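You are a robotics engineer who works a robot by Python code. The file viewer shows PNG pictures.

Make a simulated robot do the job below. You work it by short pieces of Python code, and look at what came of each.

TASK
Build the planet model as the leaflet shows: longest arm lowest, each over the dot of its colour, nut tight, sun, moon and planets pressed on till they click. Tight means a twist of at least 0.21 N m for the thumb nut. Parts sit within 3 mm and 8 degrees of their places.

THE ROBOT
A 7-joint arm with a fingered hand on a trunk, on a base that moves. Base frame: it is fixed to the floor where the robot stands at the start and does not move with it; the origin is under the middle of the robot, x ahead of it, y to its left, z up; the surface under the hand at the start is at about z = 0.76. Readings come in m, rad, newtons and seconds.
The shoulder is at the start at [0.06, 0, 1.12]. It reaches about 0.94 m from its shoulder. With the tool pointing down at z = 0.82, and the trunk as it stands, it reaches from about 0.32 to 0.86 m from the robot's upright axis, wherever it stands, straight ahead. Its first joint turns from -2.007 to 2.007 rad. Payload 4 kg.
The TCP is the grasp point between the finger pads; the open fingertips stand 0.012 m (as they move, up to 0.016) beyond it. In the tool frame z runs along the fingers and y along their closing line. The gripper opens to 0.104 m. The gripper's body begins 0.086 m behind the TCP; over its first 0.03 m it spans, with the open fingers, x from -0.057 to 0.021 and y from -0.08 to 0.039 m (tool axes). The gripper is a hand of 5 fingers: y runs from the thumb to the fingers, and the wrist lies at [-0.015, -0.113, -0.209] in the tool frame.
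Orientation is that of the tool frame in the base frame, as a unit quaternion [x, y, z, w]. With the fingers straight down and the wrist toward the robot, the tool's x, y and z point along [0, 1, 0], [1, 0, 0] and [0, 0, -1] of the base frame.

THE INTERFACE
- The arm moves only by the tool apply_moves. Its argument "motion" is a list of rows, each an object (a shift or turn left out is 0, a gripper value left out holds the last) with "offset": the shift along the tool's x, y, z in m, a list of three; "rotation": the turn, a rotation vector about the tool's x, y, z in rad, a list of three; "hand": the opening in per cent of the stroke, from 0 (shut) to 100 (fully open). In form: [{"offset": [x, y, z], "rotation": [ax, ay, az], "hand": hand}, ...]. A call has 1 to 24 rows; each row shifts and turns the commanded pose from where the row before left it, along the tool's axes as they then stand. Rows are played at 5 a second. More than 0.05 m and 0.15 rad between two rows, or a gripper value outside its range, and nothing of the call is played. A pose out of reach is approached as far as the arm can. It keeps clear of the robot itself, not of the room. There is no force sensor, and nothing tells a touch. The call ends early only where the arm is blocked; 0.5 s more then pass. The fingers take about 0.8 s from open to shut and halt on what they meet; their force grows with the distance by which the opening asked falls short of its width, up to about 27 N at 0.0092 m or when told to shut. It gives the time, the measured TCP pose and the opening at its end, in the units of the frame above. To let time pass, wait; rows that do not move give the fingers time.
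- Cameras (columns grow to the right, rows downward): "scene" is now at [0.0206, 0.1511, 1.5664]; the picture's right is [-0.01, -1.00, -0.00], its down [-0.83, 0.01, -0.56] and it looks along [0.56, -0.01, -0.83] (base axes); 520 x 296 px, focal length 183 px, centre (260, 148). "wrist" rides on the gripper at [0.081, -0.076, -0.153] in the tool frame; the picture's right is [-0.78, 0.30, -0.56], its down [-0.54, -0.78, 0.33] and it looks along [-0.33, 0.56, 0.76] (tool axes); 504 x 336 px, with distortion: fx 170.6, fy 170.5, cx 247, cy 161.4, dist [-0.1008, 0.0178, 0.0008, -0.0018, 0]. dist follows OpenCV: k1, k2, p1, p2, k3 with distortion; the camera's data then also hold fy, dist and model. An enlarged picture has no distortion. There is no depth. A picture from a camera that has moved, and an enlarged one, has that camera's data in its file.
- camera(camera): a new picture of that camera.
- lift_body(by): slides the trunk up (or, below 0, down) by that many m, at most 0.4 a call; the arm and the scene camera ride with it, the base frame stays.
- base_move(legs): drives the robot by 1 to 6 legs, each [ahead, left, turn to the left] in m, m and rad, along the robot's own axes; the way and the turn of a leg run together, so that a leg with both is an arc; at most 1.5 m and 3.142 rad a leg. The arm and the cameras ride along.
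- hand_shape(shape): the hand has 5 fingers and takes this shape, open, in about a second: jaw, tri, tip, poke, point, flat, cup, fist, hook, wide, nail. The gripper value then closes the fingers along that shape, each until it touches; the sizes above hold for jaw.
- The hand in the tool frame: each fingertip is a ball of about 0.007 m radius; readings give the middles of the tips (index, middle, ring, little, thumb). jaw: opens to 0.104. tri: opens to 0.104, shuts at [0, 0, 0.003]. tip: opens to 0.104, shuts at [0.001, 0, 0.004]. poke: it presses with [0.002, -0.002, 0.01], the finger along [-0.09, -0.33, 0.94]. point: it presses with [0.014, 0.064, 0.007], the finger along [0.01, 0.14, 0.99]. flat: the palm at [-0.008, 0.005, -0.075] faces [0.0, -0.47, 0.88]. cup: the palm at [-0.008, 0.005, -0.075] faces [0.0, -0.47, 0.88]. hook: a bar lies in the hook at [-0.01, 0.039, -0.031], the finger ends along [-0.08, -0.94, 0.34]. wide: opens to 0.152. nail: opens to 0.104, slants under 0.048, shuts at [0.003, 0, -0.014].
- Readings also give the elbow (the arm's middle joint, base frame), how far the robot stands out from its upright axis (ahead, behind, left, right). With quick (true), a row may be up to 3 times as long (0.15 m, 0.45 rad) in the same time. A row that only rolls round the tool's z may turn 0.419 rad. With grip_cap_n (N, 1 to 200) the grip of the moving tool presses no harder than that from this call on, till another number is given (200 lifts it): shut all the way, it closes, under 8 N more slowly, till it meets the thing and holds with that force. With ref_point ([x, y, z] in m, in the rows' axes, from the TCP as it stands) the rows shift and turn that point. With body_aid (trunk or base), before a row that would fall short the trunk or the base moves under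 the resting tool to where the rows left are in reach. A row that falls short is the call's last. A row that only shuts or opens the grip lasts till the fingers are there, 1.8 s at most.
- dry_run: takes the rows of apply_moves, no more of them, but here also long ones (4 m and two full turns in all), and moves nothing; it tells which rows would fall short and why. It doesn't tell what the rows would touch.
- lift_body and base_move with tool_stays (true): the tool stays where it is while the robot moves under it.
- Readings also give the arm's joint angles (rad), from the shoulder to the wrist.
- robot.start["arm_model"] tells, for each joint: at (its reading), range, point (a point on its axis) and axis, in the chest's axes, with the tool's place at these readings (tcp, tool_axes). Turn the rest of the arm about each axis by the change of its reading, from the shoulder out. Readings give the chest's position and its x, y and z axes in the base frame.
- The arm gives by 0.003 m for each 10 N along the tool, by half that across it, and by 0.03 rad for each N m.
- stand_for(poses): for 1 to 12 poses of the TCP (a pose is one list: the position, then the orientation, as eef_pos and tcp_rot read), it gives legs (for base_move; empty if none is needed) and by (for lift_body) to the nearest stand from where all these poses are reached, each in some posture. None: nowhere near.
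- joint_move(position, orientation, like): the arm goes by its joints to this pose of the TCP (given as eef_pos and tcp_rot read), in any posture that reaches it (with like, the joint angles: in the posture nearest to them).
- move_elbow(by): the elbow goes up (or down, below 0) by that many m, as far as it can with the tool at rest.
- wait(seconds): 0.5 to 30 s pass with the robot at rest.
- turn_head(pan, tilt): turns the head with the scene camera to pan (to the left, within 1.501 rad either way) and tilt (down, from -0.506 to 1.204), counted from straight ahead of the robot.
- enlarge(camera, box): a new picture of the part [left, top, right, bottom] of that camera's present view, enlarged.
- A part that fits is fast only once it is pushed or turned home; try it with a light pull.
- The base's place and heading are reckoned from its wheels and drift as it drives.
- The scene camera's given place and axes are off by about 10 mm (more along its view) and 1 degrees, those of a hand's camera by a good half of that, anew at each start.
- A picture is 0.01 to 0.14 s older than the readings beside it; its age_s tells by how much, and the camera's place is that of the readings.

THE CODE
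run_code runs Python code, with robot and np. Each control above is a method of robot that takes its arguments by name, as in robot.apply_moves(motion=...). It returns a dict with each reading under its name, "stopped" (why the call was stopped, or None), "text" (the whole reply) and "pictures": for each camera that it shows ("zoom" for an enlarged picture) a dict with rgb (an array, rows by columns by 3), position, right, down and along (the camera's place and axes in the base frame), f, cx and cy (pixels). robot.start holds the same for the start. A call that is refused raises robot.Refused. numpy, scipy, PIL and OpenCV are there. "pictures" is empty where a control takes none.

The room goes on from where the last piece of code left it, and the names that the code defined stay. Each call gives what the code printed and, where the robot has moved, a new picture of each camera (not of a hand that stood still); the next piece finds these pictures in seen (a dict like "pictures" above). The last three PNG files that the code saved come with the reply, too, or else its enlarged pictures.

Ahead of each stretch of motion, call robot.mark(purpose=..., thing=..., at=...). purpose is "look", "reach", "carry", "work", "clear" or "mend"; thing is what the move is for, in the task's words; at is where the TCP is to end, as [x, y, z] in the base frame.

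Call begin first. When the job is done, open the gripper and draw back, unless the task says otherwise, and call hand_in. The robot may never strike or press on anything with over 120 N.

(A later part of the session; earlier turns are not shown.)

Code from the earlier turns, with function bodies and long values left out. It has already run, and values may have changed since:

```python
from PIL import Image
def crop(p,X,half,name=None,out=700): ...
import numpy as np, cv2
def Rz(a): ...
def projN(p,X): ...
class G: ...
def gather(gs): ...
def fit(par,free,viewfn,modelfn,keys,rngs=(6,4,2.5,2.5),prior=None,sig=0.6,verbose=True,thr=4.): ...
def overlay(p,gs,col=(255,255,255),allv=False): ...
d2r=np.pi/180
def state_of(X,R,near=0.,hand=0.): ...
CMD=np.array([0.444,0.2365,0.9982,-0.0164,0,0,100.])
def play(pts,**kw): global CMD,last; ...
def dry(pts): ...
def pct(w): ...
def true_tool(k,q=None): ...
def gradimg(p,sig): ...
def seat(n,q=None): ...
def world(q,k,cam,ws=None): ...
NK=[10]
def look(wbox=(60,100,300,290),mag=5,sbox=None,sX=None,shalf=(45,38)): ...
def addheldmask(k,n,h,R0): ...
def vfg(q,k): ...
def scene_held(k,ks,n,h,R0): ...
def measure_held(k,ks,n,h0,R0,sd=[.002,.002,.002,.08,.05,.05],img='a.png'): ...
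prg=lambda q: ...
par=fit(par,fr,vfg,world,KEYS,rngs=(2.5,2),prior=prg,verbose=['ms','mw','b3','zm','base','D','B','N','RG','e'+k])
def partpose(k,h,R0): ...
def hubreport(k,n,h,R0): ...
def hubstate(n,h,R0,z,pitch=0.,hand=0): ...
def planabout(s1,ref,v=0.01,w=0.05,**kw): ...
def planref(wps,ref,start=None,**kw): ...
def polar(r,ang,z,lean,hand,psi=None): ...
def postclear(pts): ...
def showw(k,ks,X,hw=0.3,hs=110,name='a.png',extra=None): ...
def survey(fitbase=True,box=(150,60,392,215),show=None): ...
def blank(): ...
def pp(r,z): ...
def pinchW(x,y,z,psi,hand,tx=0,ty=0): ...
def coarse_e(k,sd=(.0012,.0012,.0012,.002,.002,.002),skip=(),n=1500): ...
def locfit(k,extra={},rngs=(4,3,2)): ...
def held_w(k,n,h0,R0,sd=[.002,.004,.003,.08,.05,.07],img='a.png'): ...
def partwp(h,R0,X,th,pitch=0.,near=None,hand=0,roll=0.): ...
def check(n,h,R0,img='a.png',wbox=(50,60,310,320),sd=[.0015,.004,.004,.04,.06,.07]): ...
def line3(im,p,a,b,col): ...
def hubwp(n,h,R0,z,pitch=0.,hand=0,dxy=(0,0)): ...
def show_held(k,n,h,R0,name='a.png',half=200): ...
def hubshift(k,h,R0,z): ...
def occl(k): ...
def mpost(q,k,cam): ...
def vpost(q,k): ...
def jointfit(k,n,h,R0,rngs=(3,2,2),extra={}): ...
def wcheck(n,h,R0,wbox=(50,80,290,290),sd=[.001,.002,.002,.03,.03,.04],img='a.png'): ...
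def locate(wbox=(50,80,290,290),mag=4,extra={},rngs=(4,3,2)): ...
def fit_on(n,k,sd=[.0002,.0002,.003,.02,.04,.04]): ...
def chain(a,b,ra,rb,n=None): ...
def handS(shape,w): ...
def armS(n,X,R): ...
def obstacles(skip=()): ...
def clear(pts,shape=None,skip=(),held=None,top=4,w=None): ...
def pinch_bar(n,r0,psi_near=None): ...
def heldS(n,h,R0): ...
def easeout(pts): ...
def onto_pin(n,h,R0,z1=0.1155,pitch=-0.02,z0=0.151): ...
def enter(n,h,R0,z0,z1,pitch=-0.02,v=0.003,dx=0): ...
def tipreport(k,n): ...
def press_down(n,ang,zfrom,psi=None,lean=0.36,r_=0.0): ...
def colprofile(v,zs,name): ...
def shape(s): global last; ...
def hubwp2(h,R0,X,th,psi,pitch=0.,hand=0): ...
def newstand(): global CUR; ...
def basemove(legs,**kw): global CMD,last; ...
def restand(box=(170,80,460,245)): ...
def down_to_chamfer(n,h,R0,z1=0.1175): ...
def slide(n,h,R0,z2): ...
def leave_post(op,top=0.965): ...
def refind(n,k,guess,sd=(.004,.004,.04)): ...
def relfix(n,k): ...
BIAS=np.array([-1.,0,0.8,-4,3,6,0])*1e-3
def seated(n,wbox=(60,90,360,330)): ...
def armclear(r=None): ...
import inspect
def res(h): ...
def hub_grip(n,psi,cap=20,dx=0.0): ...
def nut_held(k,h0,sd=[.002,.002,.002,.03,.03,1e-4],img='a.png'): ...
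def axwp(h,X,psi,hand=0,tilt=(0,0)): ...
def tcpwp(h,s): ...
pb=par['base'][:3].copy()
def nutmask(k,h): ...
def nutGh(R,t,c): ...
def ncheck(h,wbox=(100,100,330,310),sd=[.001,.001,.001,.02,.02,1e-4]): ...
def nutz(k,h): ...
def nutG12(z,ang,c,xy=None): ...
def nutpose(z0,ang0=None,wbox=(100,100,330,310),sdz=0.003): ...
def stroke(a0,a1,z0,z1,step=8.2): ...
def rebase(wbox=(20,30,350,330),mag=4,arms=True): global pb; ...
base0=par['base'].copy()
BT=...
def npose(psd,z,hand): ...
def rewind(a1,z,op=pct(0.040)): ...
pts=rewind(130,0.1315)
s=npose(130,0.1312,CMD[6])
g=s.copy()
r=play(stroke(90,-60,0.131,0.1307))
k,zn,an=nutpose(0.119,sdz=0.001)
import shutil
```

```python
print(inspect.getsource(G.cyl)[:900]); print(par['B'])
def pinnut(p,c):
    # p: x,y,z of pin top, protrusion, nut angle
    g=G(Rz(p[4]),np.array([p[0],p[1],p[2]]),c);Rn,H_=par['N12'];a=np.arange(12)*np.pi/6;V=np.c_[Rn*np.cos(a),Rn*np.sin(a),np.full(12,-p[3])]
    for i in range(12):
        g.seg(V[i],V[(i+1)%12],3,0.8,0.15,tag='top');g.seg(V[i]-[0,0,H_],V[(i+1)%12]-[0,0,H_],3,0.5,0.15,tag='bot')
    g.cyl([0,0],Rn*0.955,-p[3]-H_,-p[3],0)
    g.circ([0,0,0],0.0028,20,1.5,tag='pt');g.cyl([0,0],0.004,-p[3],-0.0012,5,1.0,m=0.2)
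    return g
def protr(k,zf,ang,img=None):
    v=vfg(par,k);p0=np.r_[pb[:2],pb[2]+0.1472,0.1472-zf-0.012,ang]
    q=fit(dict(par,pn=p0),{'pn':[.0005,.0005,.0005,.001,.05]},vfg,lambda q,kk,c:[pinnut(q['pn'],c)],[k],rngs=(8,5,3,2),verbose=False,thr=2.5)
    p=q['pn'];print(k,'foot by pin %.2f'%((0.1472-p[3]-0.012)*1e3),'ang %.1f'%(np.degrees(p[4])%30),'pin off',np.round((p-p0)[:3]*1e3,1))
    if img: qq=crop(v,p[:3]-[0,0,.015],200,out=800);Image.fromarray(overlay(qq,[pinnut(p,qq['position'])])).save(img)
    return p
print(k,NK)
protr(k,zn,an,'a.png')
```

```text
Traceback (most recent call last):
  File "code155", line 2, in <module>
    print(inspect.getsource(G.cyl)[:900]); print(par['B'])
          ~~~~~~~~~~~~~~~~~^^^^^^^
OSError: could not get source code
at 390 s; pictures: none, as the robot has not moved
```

```python
def pinnut(p,c):
    g=G(Rz(p[4]),np.array([p[0],p[1],p[2]]),c);Rn,H_=par['N12'];a=np.arange(12)*np.pi/6;V=np.c_[Rn*np.cos(a),Rn*np.sin(a),np.full(12,-p[3])]
    for i in range(12):
        g.seg(V[i],V[(i+1)%12],3,0.8,0.15,tag='top');g.seg(V[i]-[0,0,H_],V[(i+1)%12]-[0,0,H_],3,0.5,0.15,tag='bot')
    g.cyl([0,0],Rn*0.955,-p[3]-H_,-p[3],0)
    g.circ([0,0,0],0.0029,20,1.5,tag='pt');g.cyl([0,0],0.004,-p[3],-0.0012,5,1.0,m=0.2)
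    return g
def protr(k,zf,ang,img=None):
    v=vfg(par,k);p0=np.r_[pb[:2],pb[2]+0.1472,0.1472-zf-0.012,ang]
    q=fit(dict(par,pn=p0),{'pn':[.0005,.0005,.0005,.001,.05]},vfg,lambda q,kk,c:[pinnut(q['pn'],c)],[k],rngs=(8,5,3,2),verbose=False,thr=2.5)
    p=q['pn'];print(k,'foot by pin %.2f'%((0.1472-p[3]-0.012)*1e3),'ang %.1f'%(np.degrees(p[4])%30),'pin off',np.round((p-p0)[:3]*1e3,1))
    if img: qq=crop(v,p[:3]-[0,0,.015],200,out=800);Image.fromarray(overlay(qq,[pinnut(p,qq['position'])])).save(img)
    return p
print(k,NK,par['B'])
protr(k,zn,an,'a.png')
i0=int(k[1:])
for kk,z_,a_ in(('w%d'%(i0-1),.1194,4.0),('w%d'%(i0-2),.1197,26.8),('w%d'%(i0-3),.1198,1.2),('w%d'%(i0-4),.1196,0.2)): protr(kk,z_,a_*d2r)
pb_=pb.copy();pb=base0[:3].copy()
for kk,z_,a_ in(('w90',.12025,0.1),('w89',.1205,23.5),('w88',.1204,8.8)): protr(kk,z_,a_*d2r)
pb=pb_
```

```text
w97 [97] [0.1001 0.019  0.0821 0.014  0.016  0.012  0.0121 0.1124 0.004  0.1472 0.028  0.0101 0.0025]
w97 foot by pin 118.01 ang 15.2 pin off [0.2 0.2 0.1]
w96 foot by pin 119.58 ang 4.7 pin off [-0.2  0.1  0. ]
w95 foot by pin 119.79 ang 27.4 pin off [ 0.2 -0.2 -0.2]
w94 foot by pin 119.73 ang 0.6 pin off [ 0.1 -0.2  0. ]
w93 foot by pin 119.62 ang 29.8 pin off [ 0.1 -0.2  0.2]
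w90 foot by pin 120.66 ang 0.1 pin off [-0.6 -0.3  0.1]
w89 foot by pin 120.64 ang 23.0 pin off [-0.3 -0.3 -0.1]
w88 foot by pin 120.67 ang 10.5 pin off [-0.4 -0.5  0.1]
at 390 s; pictures: a.png
```

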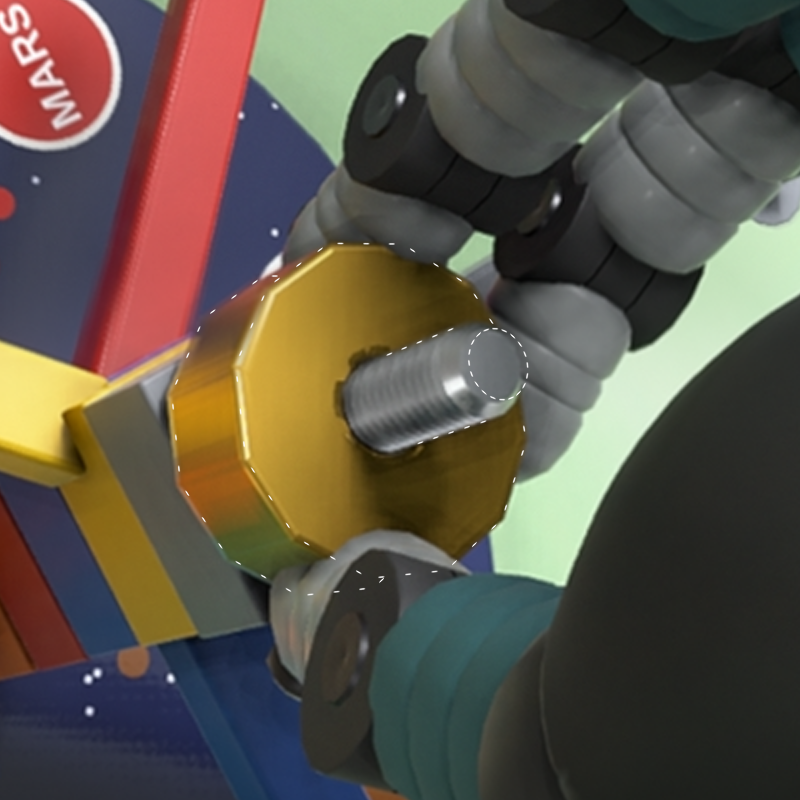

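```python
def escore(v,g,gx,gy,sg):
    X_,T_,W_=gather([g]);uv=projN(v,X_);t=projN(v,X_+T_*1e-4)-uv;t/=np.linalg.norm(t,axis=1,keepdims=True)+1e-12
    from scipy.ndimage import map_coordinates as mc
    a=np.stack([mc(gx[...,c],[uv[:,1]-.5,uv[:,0]-.5],order=1)*-t[:,1]+mc(gy[...,c],[uv[:,1]-.5,uv[:,0]-.5],order=1)*t[:,0] for c in range(gx.shape[2])],1)
    return np.sqrt(np.minimum(40,sg*np.linalg.norm(a,axis=1))).mean()
def protr(k,zf,ang,c0=None):
    v=vfg(par,k);c0=pb if c0 is None else c0
    q=fit(dict(par,nz=np.array([zf,ang,*c0[:2]])),{'nz':[1e-5,.05,.002,.002]},vfg,lambda q,kk,c:[nutG12(q['nz'][0],q['nz'][1],c,q['nz'][2:])],[k],rngs=(6,3,2),verbose=False,thr=2.5)
    z,ang,x,y=q['nz'];gx,gy=gradimg(v,1.0);o=[]
    for dz in np.arange(0.013,0.022,0.0001):
        for dx in(-.0003,0,.0003):
            g=G(np.eye(3),np.array([x,y,pb[2]+z+0.012+dz])+dx*np.cross(v['along'],[0,0,1]),v['position']);g.circ([0,0,0],0.0029,32,1);o.append((escore(v,g,gx,gy,1.0),dz,dx))
    s,dz,dx=max(o);print(k,'foot by pin %.2f'%((0.1472-dz-0.012)*1e3),'ang %.1f'%(np.degrees(ang)%30),'score %.2f'%s)
    qq=crop(v,np.array([x,y,pb[2]+z+0.018]),110,out=400);g=G(np.eye(3),np.array([x,y,pb[2]+z+0.012+dz])+dx*np.cross(v['along'],[0,0,1]),qq['position']);g.circ([0,0,0],0.0029,16,1)
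    return overlay(qq,[g,nutG12(z,ang,qq['position'],[x,y])])
ims=[protr(kk,z_,a_*d2r,base0) for kk,z_,a_ in(('w88',.1204,8.8),('w89',.1205,23.5),('w90',.12025,0.1))]+[protr(kk,z_,a_*d2r) for kk,z_,a_ in(('w93',.1196,0.2),('w94',.1198,1.2),('w95',.1197,26.8),('w96',.1194,4.0),('w97',.1178,15.6))]
Image.fromarray(np.vstack([np.hstack(ims[:4]),np.hstack(ims[4:])])).save('a.png')
```

```text
w88 foot by pin 120.80 ang 9.2 score 5.59
w89 foot by pin 120.80 ang 22.2 score 4.43
w90 foot by pin 119.90 ang 0.0 score 3.91
w93 foot by pin 119.70 ang 29.2 score 5.53
w94 foot by pin 119.60 ang 0.7 score 5.50
w95 foot by pin 120.00 ang 26.9 score 4.80
w96 foot by pin 119.60 ang 4.9 score 3.69
w97 foot by pin 119.00 ang 15.4 score 2.98
at 390 s; pictures: a.png
```

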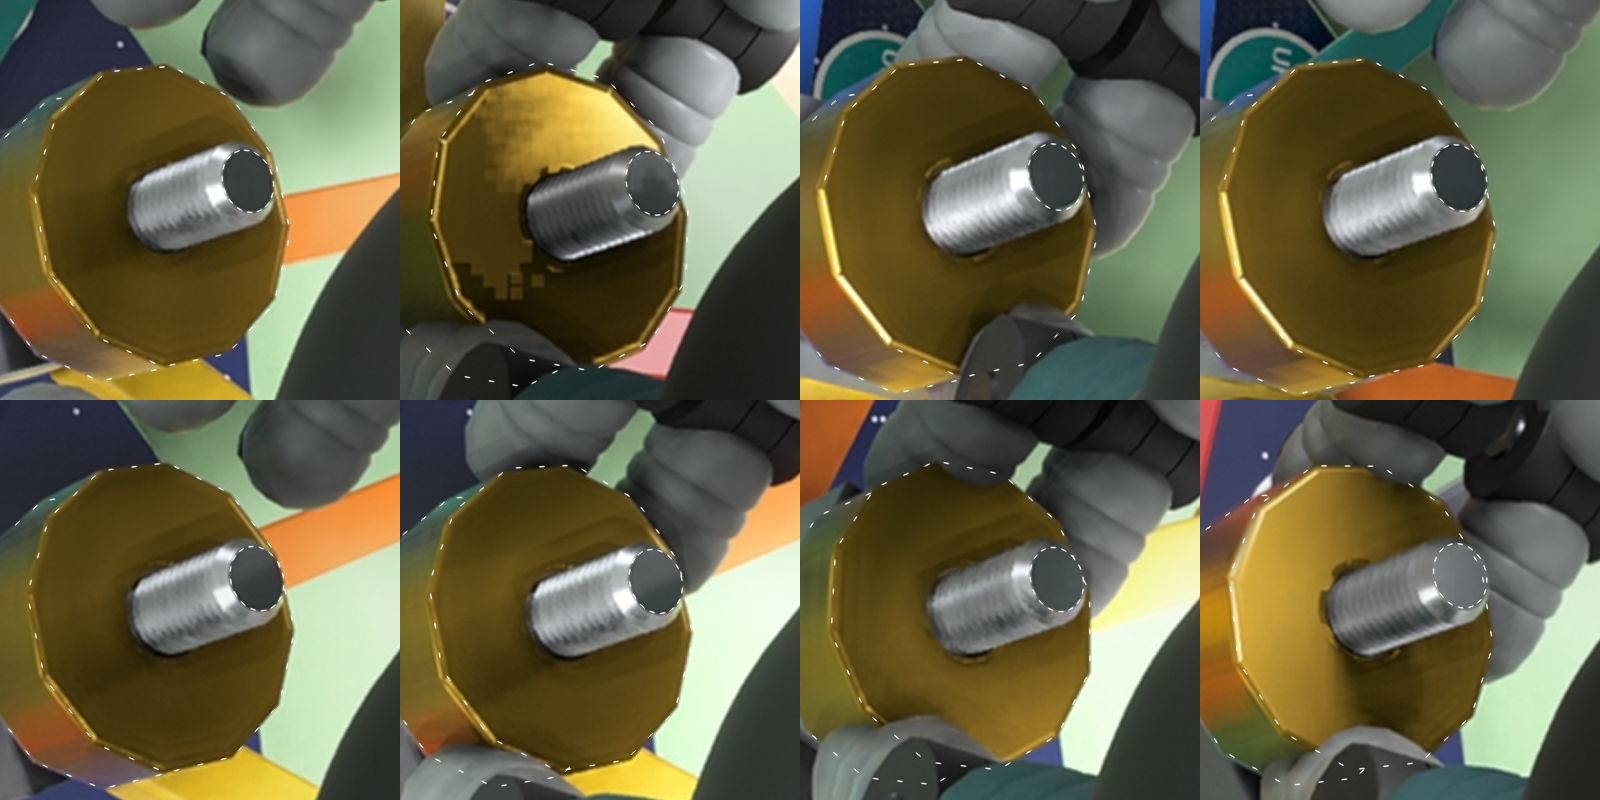

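```python
BT=np.array([[-215,2.9,0.5,-1.5],[-185,2.8,0.6,-1.3],[-120,1.8,0.8,-0.8],[-60,0.0,0.5,-0.7],[-3,-0.6,0.6,0.0],[45,-0.8,-0.3,-0.2],[90,0.6,-0.8,-0.5],[140,1.5,-2.0,-0.7],[170,1.7,-2.4,-0.4]])
def stroke(a0,a1,z0,z1,step=8.2,hand=0):
    m=int(np.ceil(abs(a1-a0)/step));return np.array([npose(a,z,hand) for a,z in zip(np.linspace(a0,a1,m+1),np.linspace(z0,z1,m+1))])
hw=pct(0.020)
o=CMD.copy();o[6]=hw
r=play(np.vstack([CMD,o]),grip_cap_n=200);print(r['fingertips'])
r=play(np.vstack([CMD,stroke(-60,-190,0.131,0.131,hand=hw)[1:]]));print(r['fingertips']);armclear()
k,zn,an=nutpose(0.1185,sdz=0.001);protr(k,zn,an)
```

```text
t 391.4 rows 1 meas-cmd mm [-1.   2.4 -2.6] mrad [ 0. -2.  1.] w 0.0178 q [-0.424, 0.93, -0.955, 1.819, 0.82, 0.29, 0.176] ["joints allow a turn about the tool's z of: [2.618, -4.014]"] 
[[0.0086, 0.0182, 0.0042], [-0.0104, 0.0107, 0.0033], [-0.0248, -0.0039, -0.0654], [-0.0375, -0.0058, -0.0717], [-0.002, -0.0192, 0.0029]]
t 395.3 rows 16 meas-cmd mm [ 1.3  3.3 -2.9] mrad [ 8. -1. 10.] w 0.0196 q [-0.077, 1.419, -1.237, 0.871, 0.866, 1.96, 2.51] ["joints allow a turn about the tool's z of: [0.349, -6.283]"] 
[[0.0086, 0.0182, 0.0042], [-0.0092, 0.0133, 0.0028], [-0.0248, -0.0039, -0.0654], [-0.0375, -0.0058, -0.0717], [-0.002, -0.0192, 0.0029]]
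arm clear leaflet 122 mm swivel right -68 deg
nut foot 118.08 mm, angle 12.8 deg (mod 30), off [-0.2 -0.1] | tcp rel post [ -2.3  -1.5 129.7] psi -189.3 bias [ 0.5 -0.9 -2.6 12.5  1.7  7.6]
w98 foot by pin 118.50 ang 12.4 score 4.87
at 396 s; pictures: scene, wrist, a.png
```

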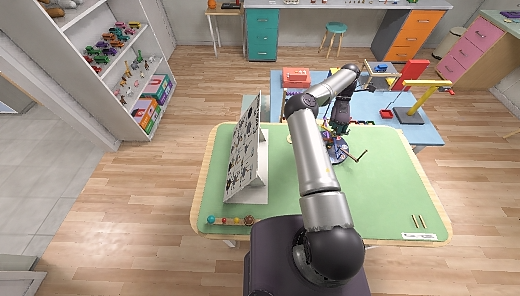

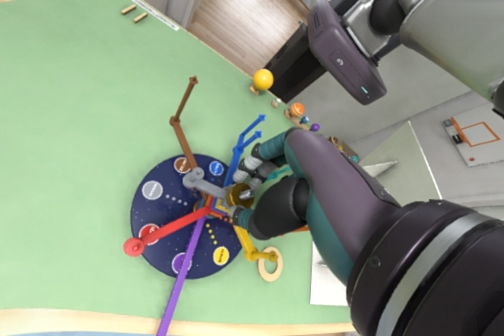

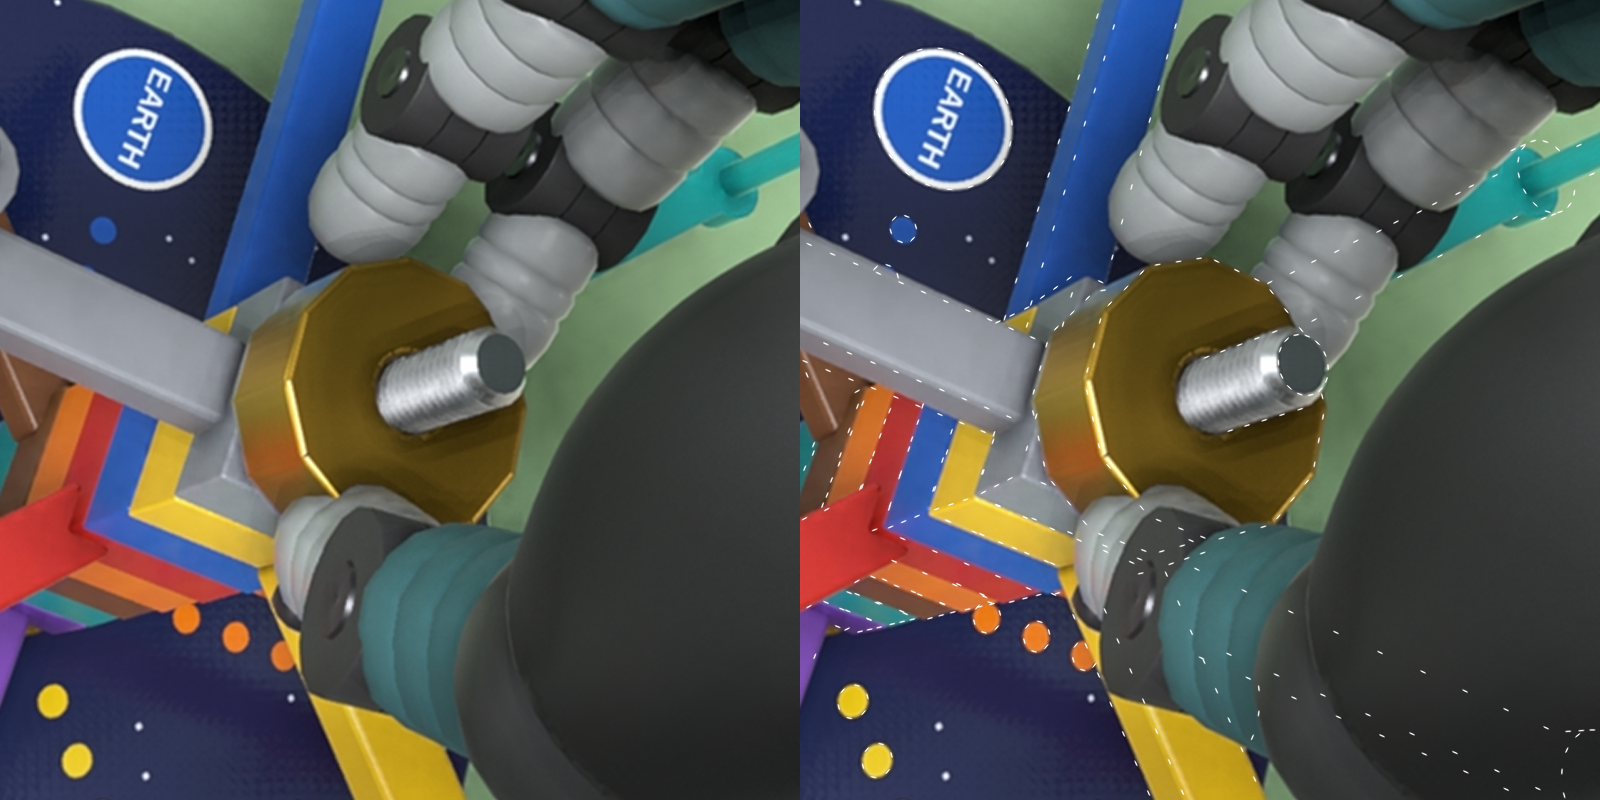

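```python
o=CMD.copy();o[6]=pct(0.040);play(np.vstack([CMD,o]))
k=rebase(arms=True);print('total base shift',((par['base']-base0)*1e3)[[0,1,3]])
pts=rewind(130,0.1312);play(pts)
k,zn,an=nutpose(0.1183,sdz=0.0006);protr(k,zn,an)
```

```text
t 397.2 rows 1 meas-cmd mm [-0.7  1.1 -1.9] mrad [ 0. -2.  9.] w 0.0396 q [-0.073, 1.417, -1.236, 0.873, 0.862, 1.96, 2.51] ["joints allow a turn about the tool's z of: [0.349, -6.283]"] 
e [-2.7866  1.2765 -3.2609 -1.8712 -0.9209 -1.0448] base moved [ 3.3395  0.9396 -9.6197]
BIAS mm [ 1.9 -2.5 -1.6] mrad [-0.1  1.8  8.6]
purple off seat mm [0.3 0.1 0.2] yaw,roll,pitch mrad [-2. -6. -5.]
brown off seat mm [ 0.3 -0.  -0.1] yaw,roll,pitch mrad [-1. 31. 29.]
teal off seat mm [ 0.1 -0.1 -0.6] yaw,roll,pitch mrad [ -0. -29.  -7.]
orange off seat mm [-0.   0.  -0.1] yaw,roll,pitch mrad [  3. -30.  16.]
yellow off seat mm [0.  0.1 0.5] yaw,roll,pitch mrad [ 3. -7.  4.]
red off seat mm [0.3 0.  0.2] yaw,roll,pitch mrad [ -1.  30. -29.]
grey off seat mm [ 0.1 -0.1  1. ] yaw,roll,pitch mrad [-8. 19. 48.]
blue off seat mm [ 0.7 -0.   0.2] yaw,roll,pitch mrad [ 2.  1. 46.]
total base shift [  3.7398  -3.0841 -25.9902]
t 402.2 rows 18 meas-cmd mm [ 0.5 -0.9 -2.7] mrad [-4.  1.  9.] w 0.0396 q [0.752, 1.272, 0.812, 0.831, -0.4, 1.787, -2.449] ["joints allow a turn about the tool's z of: [5.934, -0.698]"] 
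nut foot 118.40 mm, angle 6.0 deg (mod 30), off [ 0.  -0.3] | tcp rel post [  0.3  -3.3 129.7] psi 129.7 bias [ 1.6 -5.  -2.2 -5.4  1.6  8.1]
w100 foot by pin 118.40 ang 5.4 score 5.67
at 402 s; pictures: scene, wrist, a.png
```

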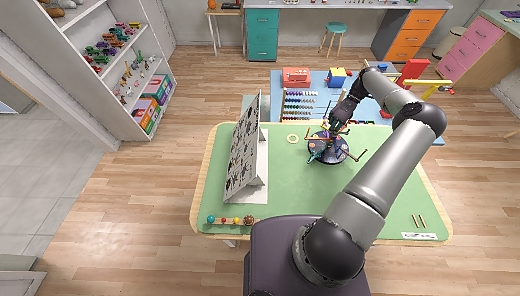

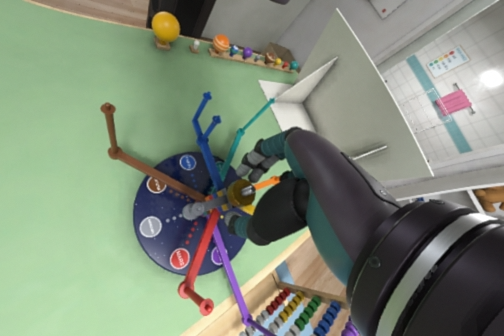

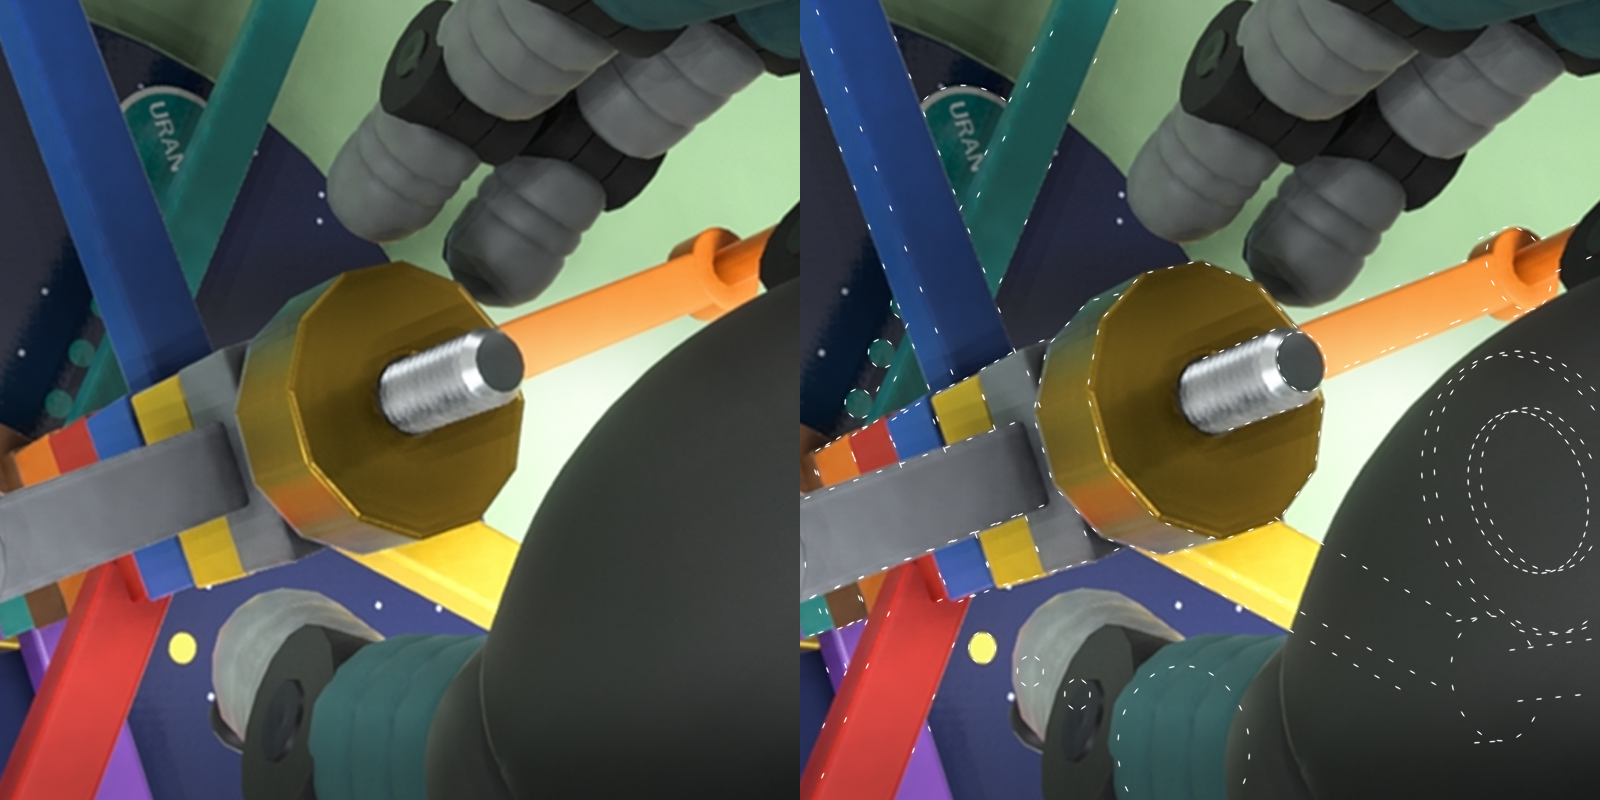

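```python
def basefix():
    global pb
    ks,q=survey(fitbase=True,box=(190,110,400,232));par['base']=q['base'].copy();par['e'+ks]=q['e'+ks];pb=par['base'][:3].copy();print('total base shift',((par['base']-base0)*1e3)[[0,1,3]]);return ks
ks=basefix()
k,zn,an=nutpose(0.1183,sdz=0.0006)
v=vfg(par,ks);Image.fromarray(overlay(v,world(par,ks,v['position']))).save('a.png')
```

```text
e [ 0.1 -1.3  0.9 -0.1  0.9  0.3] base moved mm/mrad [ 0.  -0.  -0.8]
total base shift [  3.7423  -3.0913 -26.7451]
nut foot 118.55 mm, angle 6.0 deg (mod 30), off [-0.  -0.3] | tcp rel post [  0.3  -3.2 129.7] psi 129.7 bias [ 1.6 -5.  -2.2 -6.1  1.5  8. ]
at 402 s; pictures: a.png
```

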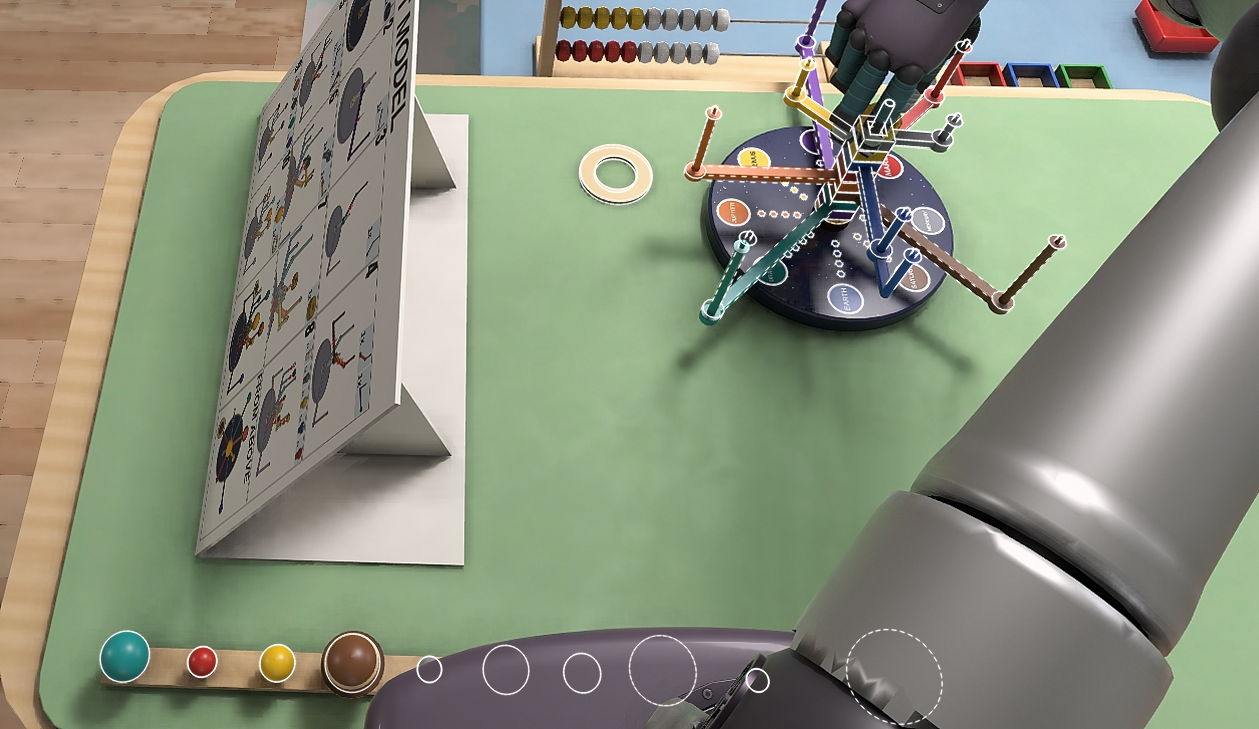

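```python
BT[:,1:]+=[-0.2,-2.3,-0.9]
hw=pct(0.020)
s=npose(130,0.1308,CMD[6]);g=s.copy();g[6]=hw
r=play(np.vstack([CMD,s,g]));print(r['fingertips'])
r=play(stroke(130,-50,0.1308,0.1305,hand=hw));print(r['fingertips'])
k,zn,an=nutpose(0.1178,sdz=0.0006);protr(k,zn,an)
```

```text
t 403.8 rows 2 meas-cmd mm [-0.7 -1.7 -2.2] mrad [-7. -1.  8.] w 0.0219 q [0.754, 1.265, 0.813, 0.846, -0.396, 1.778, -2.442] ["joints allow a turn about the tool's z of: [5.934, -0.698]"] 
[[0.0079, 0.0168, 0.0037], [-0.0094, 0.0152, 0.0029], [-0.0251, -0.0046, -0.0633], [-0.0367, -0.0074, -0.0681], [-0.0016, -0.0203, 0.0028]]
t 409.1 rows 22 meas-cmd mm [-1.4  1.3 -0.9] mrad [-5. -3.  3.] w 0.0204 q [-0.284, 0.805, -0.768, 1.841, 0.798, 0.169, -0.052] ["joints allow a turn about the tool's z of: [2.793, -3.84]"] 
[[0.0091, 0.0158, 0.0038], [-0.0087, 0.018, 0.0039], [-0.0248, -0.0069, -0.0597], [-0.0357, -0.0076, -0.0649], [-0.0005, -0.0194, 0.003]]
nut foot 118.07 mm, angle 27.6 deg (mod 30), off [ 0.2 -0. ] | tcp rel post [  1.5   1.5 129.5] psi -50.2 bias [ 1.2 -0.2 -2.5 -4.2 -2.6  4.2]
w103 foot by pin 118.50 ang 26.1 score 3.90
at 409 s; pictures: scene, wrist, a.png
```

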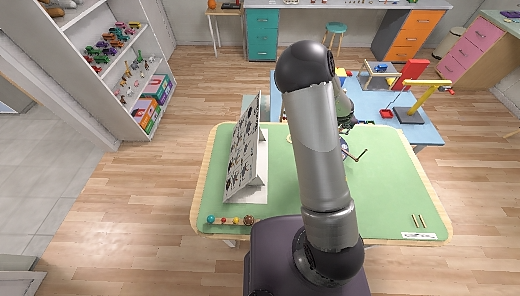

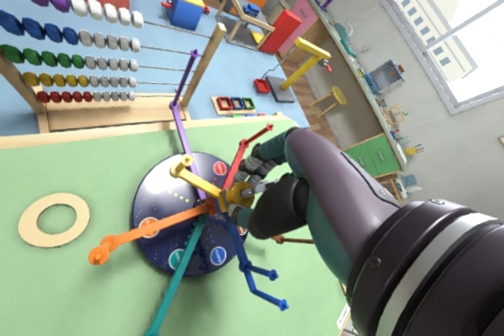

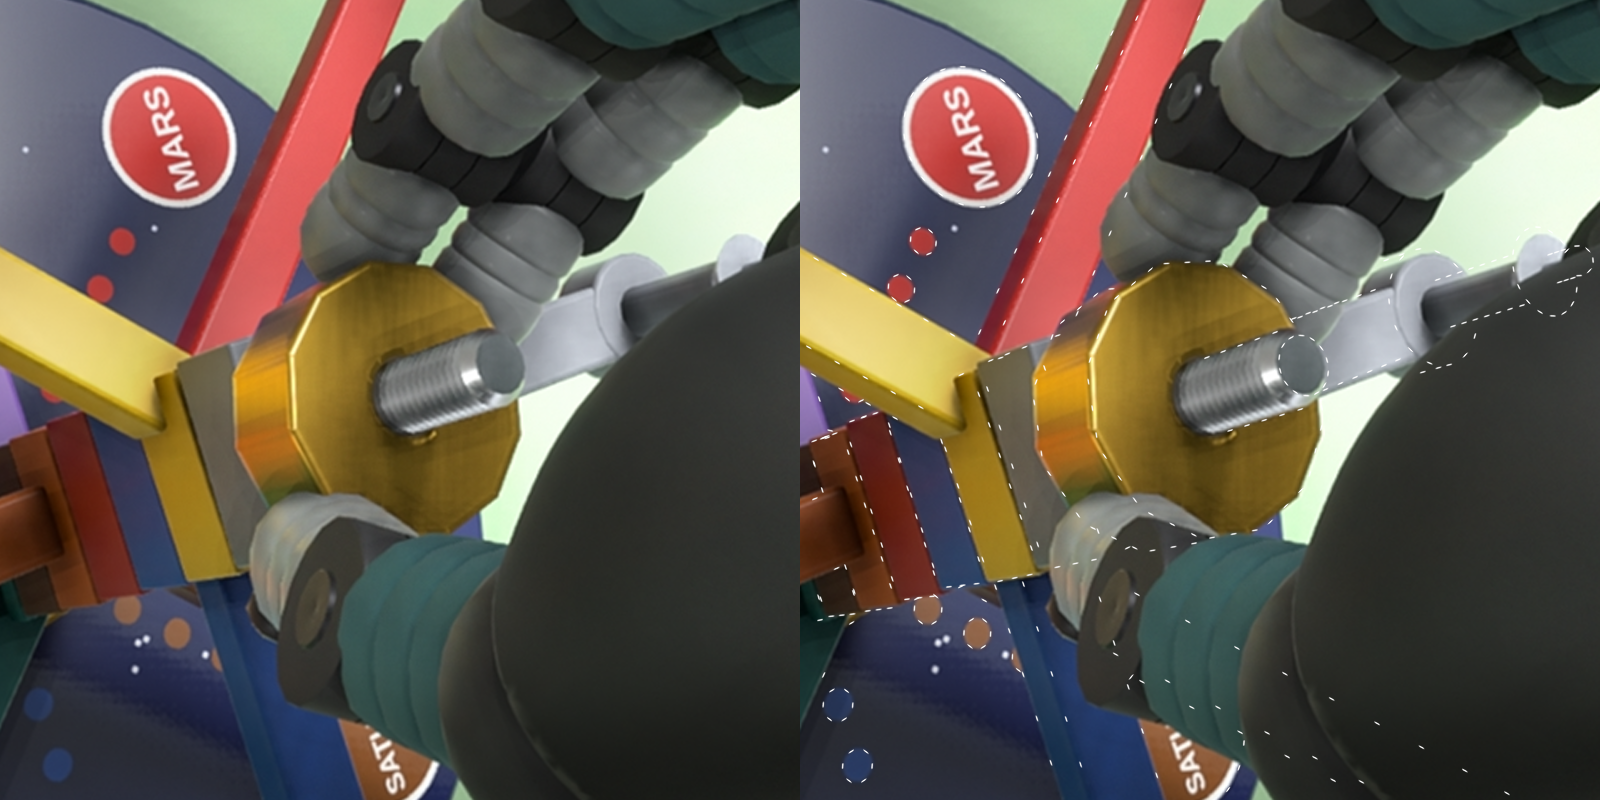

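```python
BT[:4,1:]+=[0.6,0.8,-0.5]
a_=-50
for da in(-12,-12):
    r=play(np.vstack([CMD,stroke(a_,a_+da,0.1305,0.1305,hand=hw)[1:]]));a_+=da
    k,zn,an=nutpose(0.1178,sdz=0.0006);protr(k,zn,an)
```

```text
t 410.1 rows 2 meas-cmd mm [-1.3  1.4 -2.9] mrad [-2. -3.  3.] w 0.0195 q [-0.469, 0.974, -1.014, 1.796, 0.824, 0.349, 0.243] ["joints allow a turn about the tool's z of: [2.618, -4.189]"] 
nut foot 117.54 mm, angle 22.9 deg (mod 30), off [ 0. -0.] | tcp rel post [  1.1   1.1 130. ] psi -62.1 bias [ 1.6  0.1 -2.6 -1.6 -2.   7.6]
w104 foot by pin 118.50 ang 21.9 score 3.96
t 411.7 rows 2 meas-cmd mm [-1.2  1.  -2.4] mrad [-2. -1.  6.] w 0.0193 q [-0.56, 1.136, -1.182, 1.731, 0.831, 0.555, 0.517] ["joints allow a turn about the tool's z of: [2.443, -4.363]"] 
nut foot 117.37 mm, angle 15.0 deg (mod 30), off [0. 0.] | tcp rel post [  1.1   0.6 130.6] psi -74.2 bias [ 2.  -0.4 -2.  -3.6 -0.7 10.8]
w105 foot by pin 118.20 ang 16.5 score 3.61
at 412 s; pictures: scene, wrist, a.png
```

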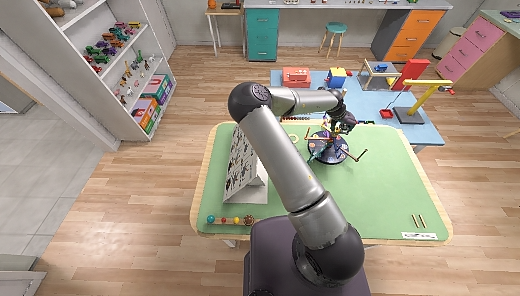

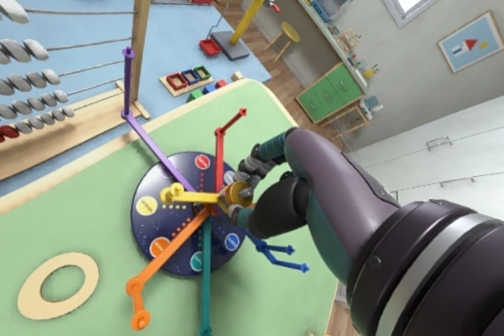

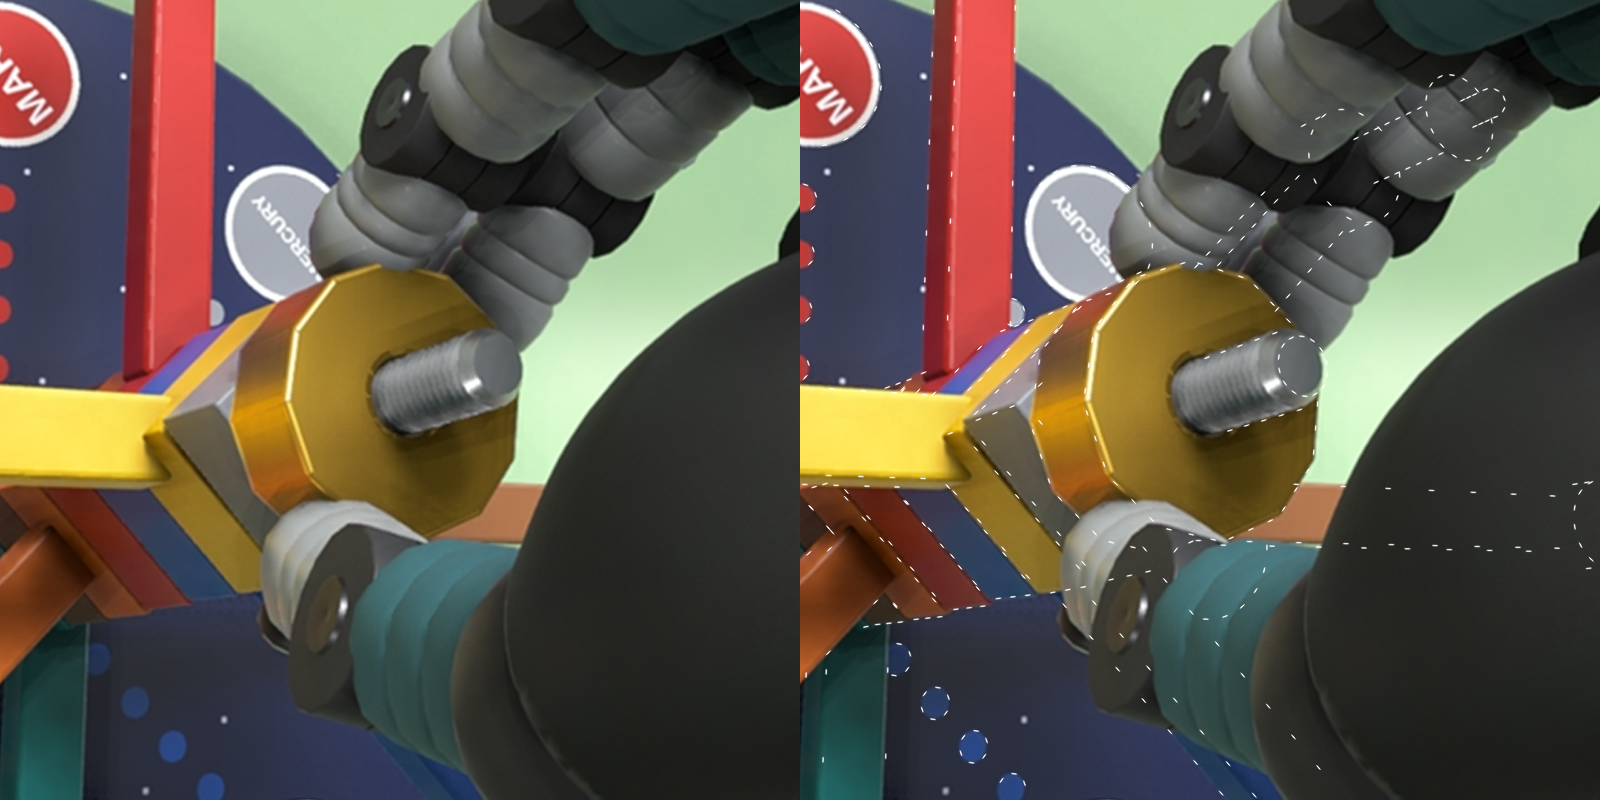

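```python
hw=pct(0.011)
o=CMD.copy();o[6]=hw;r=play(np.vstack([CMD,o]));print(r['fingertips'])
k,zn,an=nutpose(0.1176,sdz=0.0005);protr(k,zn,an)
for da in(-12,):
    r=play(np.vstack([CMD,stroke(a_,a_+da,0.1305,0.1305,hand=hw)[1:]]));a_+=da;print(r['fingertips'])
    k,zn,an=nutpose(0.1176,sdz=0.0005);protr(k,zn,an)
```

```text
t 412.8 rows 1 meas-cmd mm [-1.5  0.3 -2.3] mrad [-2.  1.  6.] w 0.0163 q [-0.56, 1.138, -1.18, 1.733, 0.833, 0.552, 0.515] ["joints allow a turn about the tool's z of: [2.443, -4.363]"] 
[[0.0085, 0.0145, 0.0036], [-0.0091, 0.0137, 0.0028], [-0.0249, -0.0059, -0.0629], [-0.0364, -0.0074, -0.0679], [-0.0024, -0.0148, 0.0023]]
nut foot 117.91 mm, angle 14.4 deg (mod 30), off [-0.2  0.2] | tcp rel post [ -1.6   1.3 130.5] psi -74.3 bias [-0.7  0.4 -2.1 -5.6 -4.2  5.3]
w106 foot by pin 118.50 ang 13.8 score 2.94
t 415.1 rows 2 meas-cmd mm [-0.8  0.1 -1.9] mrad [-2. -0.  8.] w 0.0139 q [-0.583, 1.25, -1.272, 1.655, 0.796, 0.74, 0.778] ["joints allow a turn about the tool's z of: [2.269, -4.538]"] 
[[0.0085, 0.0145, 0.0036], [-0.0084, 0.0132, 0.0042], [-0.0252, -0.0044, -0.0656], [-0.0369, -0.0047, -0.0708], [-0.0021, -0.0147, 0.0033]]
nut foot 117.62 mm, angle 3.4 deg (mod 30), off [-0.1  0.1] | tcp rel post [ -1.6   1.6 129.8] psi -86.4 bias [-0.5  0.7 -2.8 -6.3 -2.1  8.8]
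w107 foot by pin 118.40 ang 3.1 score 2.69
at 416 s; pictures: scene, wrist, a.png
```

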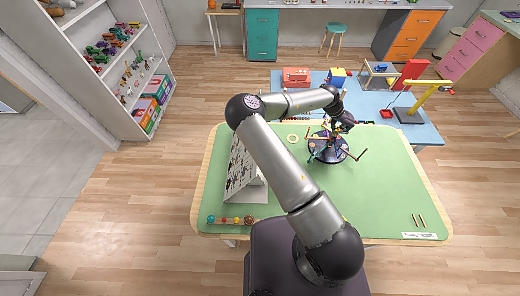

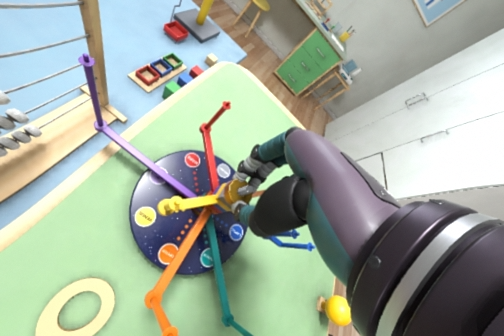

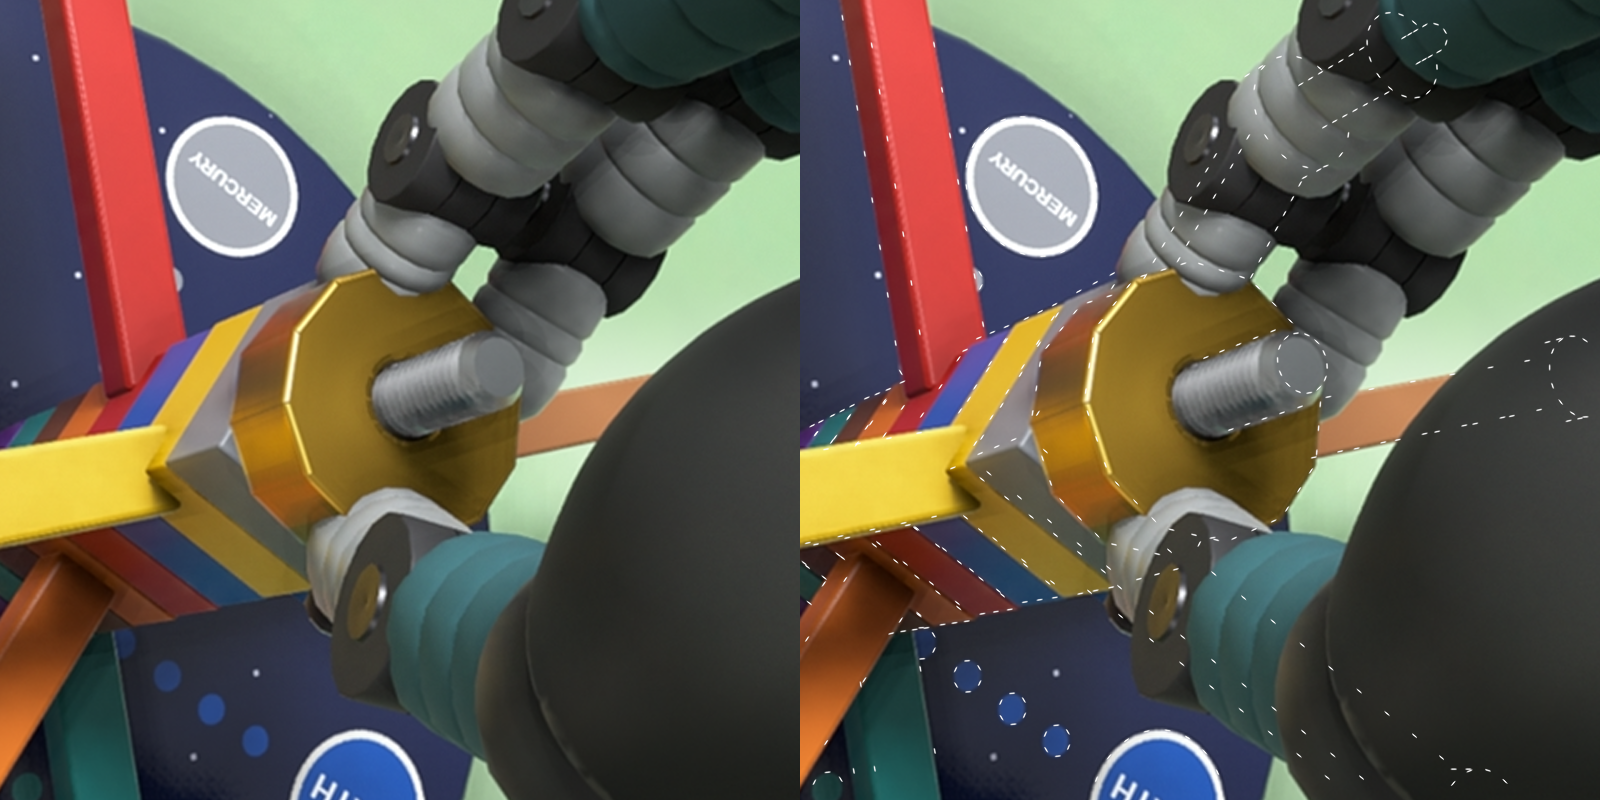

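```python
BT[:4,1:]+=[-0.5,0.5,-0.4]
print(BT[:5])
def nstep(da,z=0.1303):
    global a_,k,zn,an
    a0=an;r=play(np.vstack([CMD,stroke(a_,a_+da,z,z,hand=hw)[1:]]));a_+=da;print(r['fingertips'][:2],r['fingertips'][4])
    k,zn,an=nutpose(min(zn,0.1176),sdz=0.0005);protr(k,zn,an)
    slip=(np.degrees(an-a0)-da+15)%30-15;yaw=(state_of(*true_tool(k),CMD[3])-CMD)[3];print('   slip %.1f deg, base yaw change %.1f deg'%(slip,-np.degrees(yaw+0.004)));return slip,yaw
for i in range(4):
    slip,yaw=nstep(-24.5)
    if slip>6 or yaw>0.03: break
```

```text
[[-215.     2.8   -0.5   -3.3]
 [-185.     2.7   -0.4   -3.1]
 [-120.     1.7   -0.2   -2.6]
 [ -60.    -0.1   -0.5   -2.5]
 [  -3.    -0.8   -1.7   -0.9]]
t 417.0 rows 3 meas-cmd mm [-1.1  2.  -3.4] mrad [-0. -1.  8.] w 0.0132 q [-0.532, 1.381, -1.363, 1.459, 0.735, 1.11, 1.232] ["joints allow a turn about the tool's z of: [1.745, -4.887]"] 
[[0.0085, 0.0145, 0.0036], [-0.009, 0.0122, 0.0031]] [-0.0029, -0.0148, 0.0026]
nut foot 117.68 mm, angle 9.1 deg (mod 30), off [0.  0.1] | tcp rel post [ -1.6   1.5 130.2] psi -110.7 bias [-0.2  1.3 -2.7 -3.5 -2.7 11.3]
w108 foot by pin 118.20 ang 9.7 score 3.43
   slip 0.3 deg, base yaw change -0.0 deg
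t 418.8 rows 3 meas-cmd mm [-0.4  2.9 -3.7] mrad [4. 1. 2.] w 0.0136 q [-0.417, 1.433, -1.398, 1.255, 0.735, 1.45, 1.609] ["joints allow a turn about the tool's z of: [1.396, -5.411]"] 
[[0.0085, 0.0145, 0.0036], [-0.0092, 0.0121, 0.0042]] [-0.002, -0.0148, 0.0031]
nut foot 117.51 mm, angle 18.2 deg (mod 30), off [0.1 0. ] | tcp rel post [ -1.2   2.1 130. ] psi -134.9 bias [ 0.8  1.8 -3.   2.3 -1.4  4.1]
w109 foot by pin 118.10 ang 17.5 score 4.41
   slip 3.6 deg, base yaw change -0.4 deg
t 420.0 rows 3 meas-cmd mm [ 0.2  0.9 -2.8] mrad [ 0. -3.  7.] w 0.0138 q [-0.264, 1.464, -1.398, 1.038, 0.801, 1.756, 1.988] ["joints allow a turn about the tool's z of: [0.873, -5.76]"] 
[[0.0085, 0.0145, 0.0036], [-0.0087, 0.0129, 0.0052]] [-0.0018, -0.0156, 0.0029]
nut foot 117.64 mm, angle 29.3 deg (mod 30), off [-0.1 -0.1] | tcp rel post [ -0.1   2.5 130.4] psi -159.6 bias [ 2.2  2.2 -2.8 -1.3 -1.4  8.9]
w110 foot by pin 117.90 ang 27.0 score 4.46
   slip 5.6 deg, base yaw change -0.2 deg
t 422.3 rows 3 meas-cmd mm [-0.4  0.3 -2.4] mrad [3. 0. 6.] w 0.0129 q [-0.099, 1.41, -1.237, 0.883, 0.817, 1.927, 2.421] ["joints allow a turn about the tool's z of: [0.524, -6.283]"] 
[[0.0085, 0.0137, 0.0047], [-0.0087, 0.0129, 0.0052]] [-0.003, -0.0161, 0.0029]
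nut foot 117.09 mm, angle 1.1 deg (mod 30), off [-0.3 -0.1] | tcp rel post [  0.2   2.  130.8] psi -183.6 bias [ 2.9  1.6 -2.6  6.8  4.1  5.6]
w111 foot by pin 117.60 ang 0.8 score 4.81
   slip -3.7 deg, base yaw change -0.6 deg
at 423 s; pictures: scene, wrist, a.png
```

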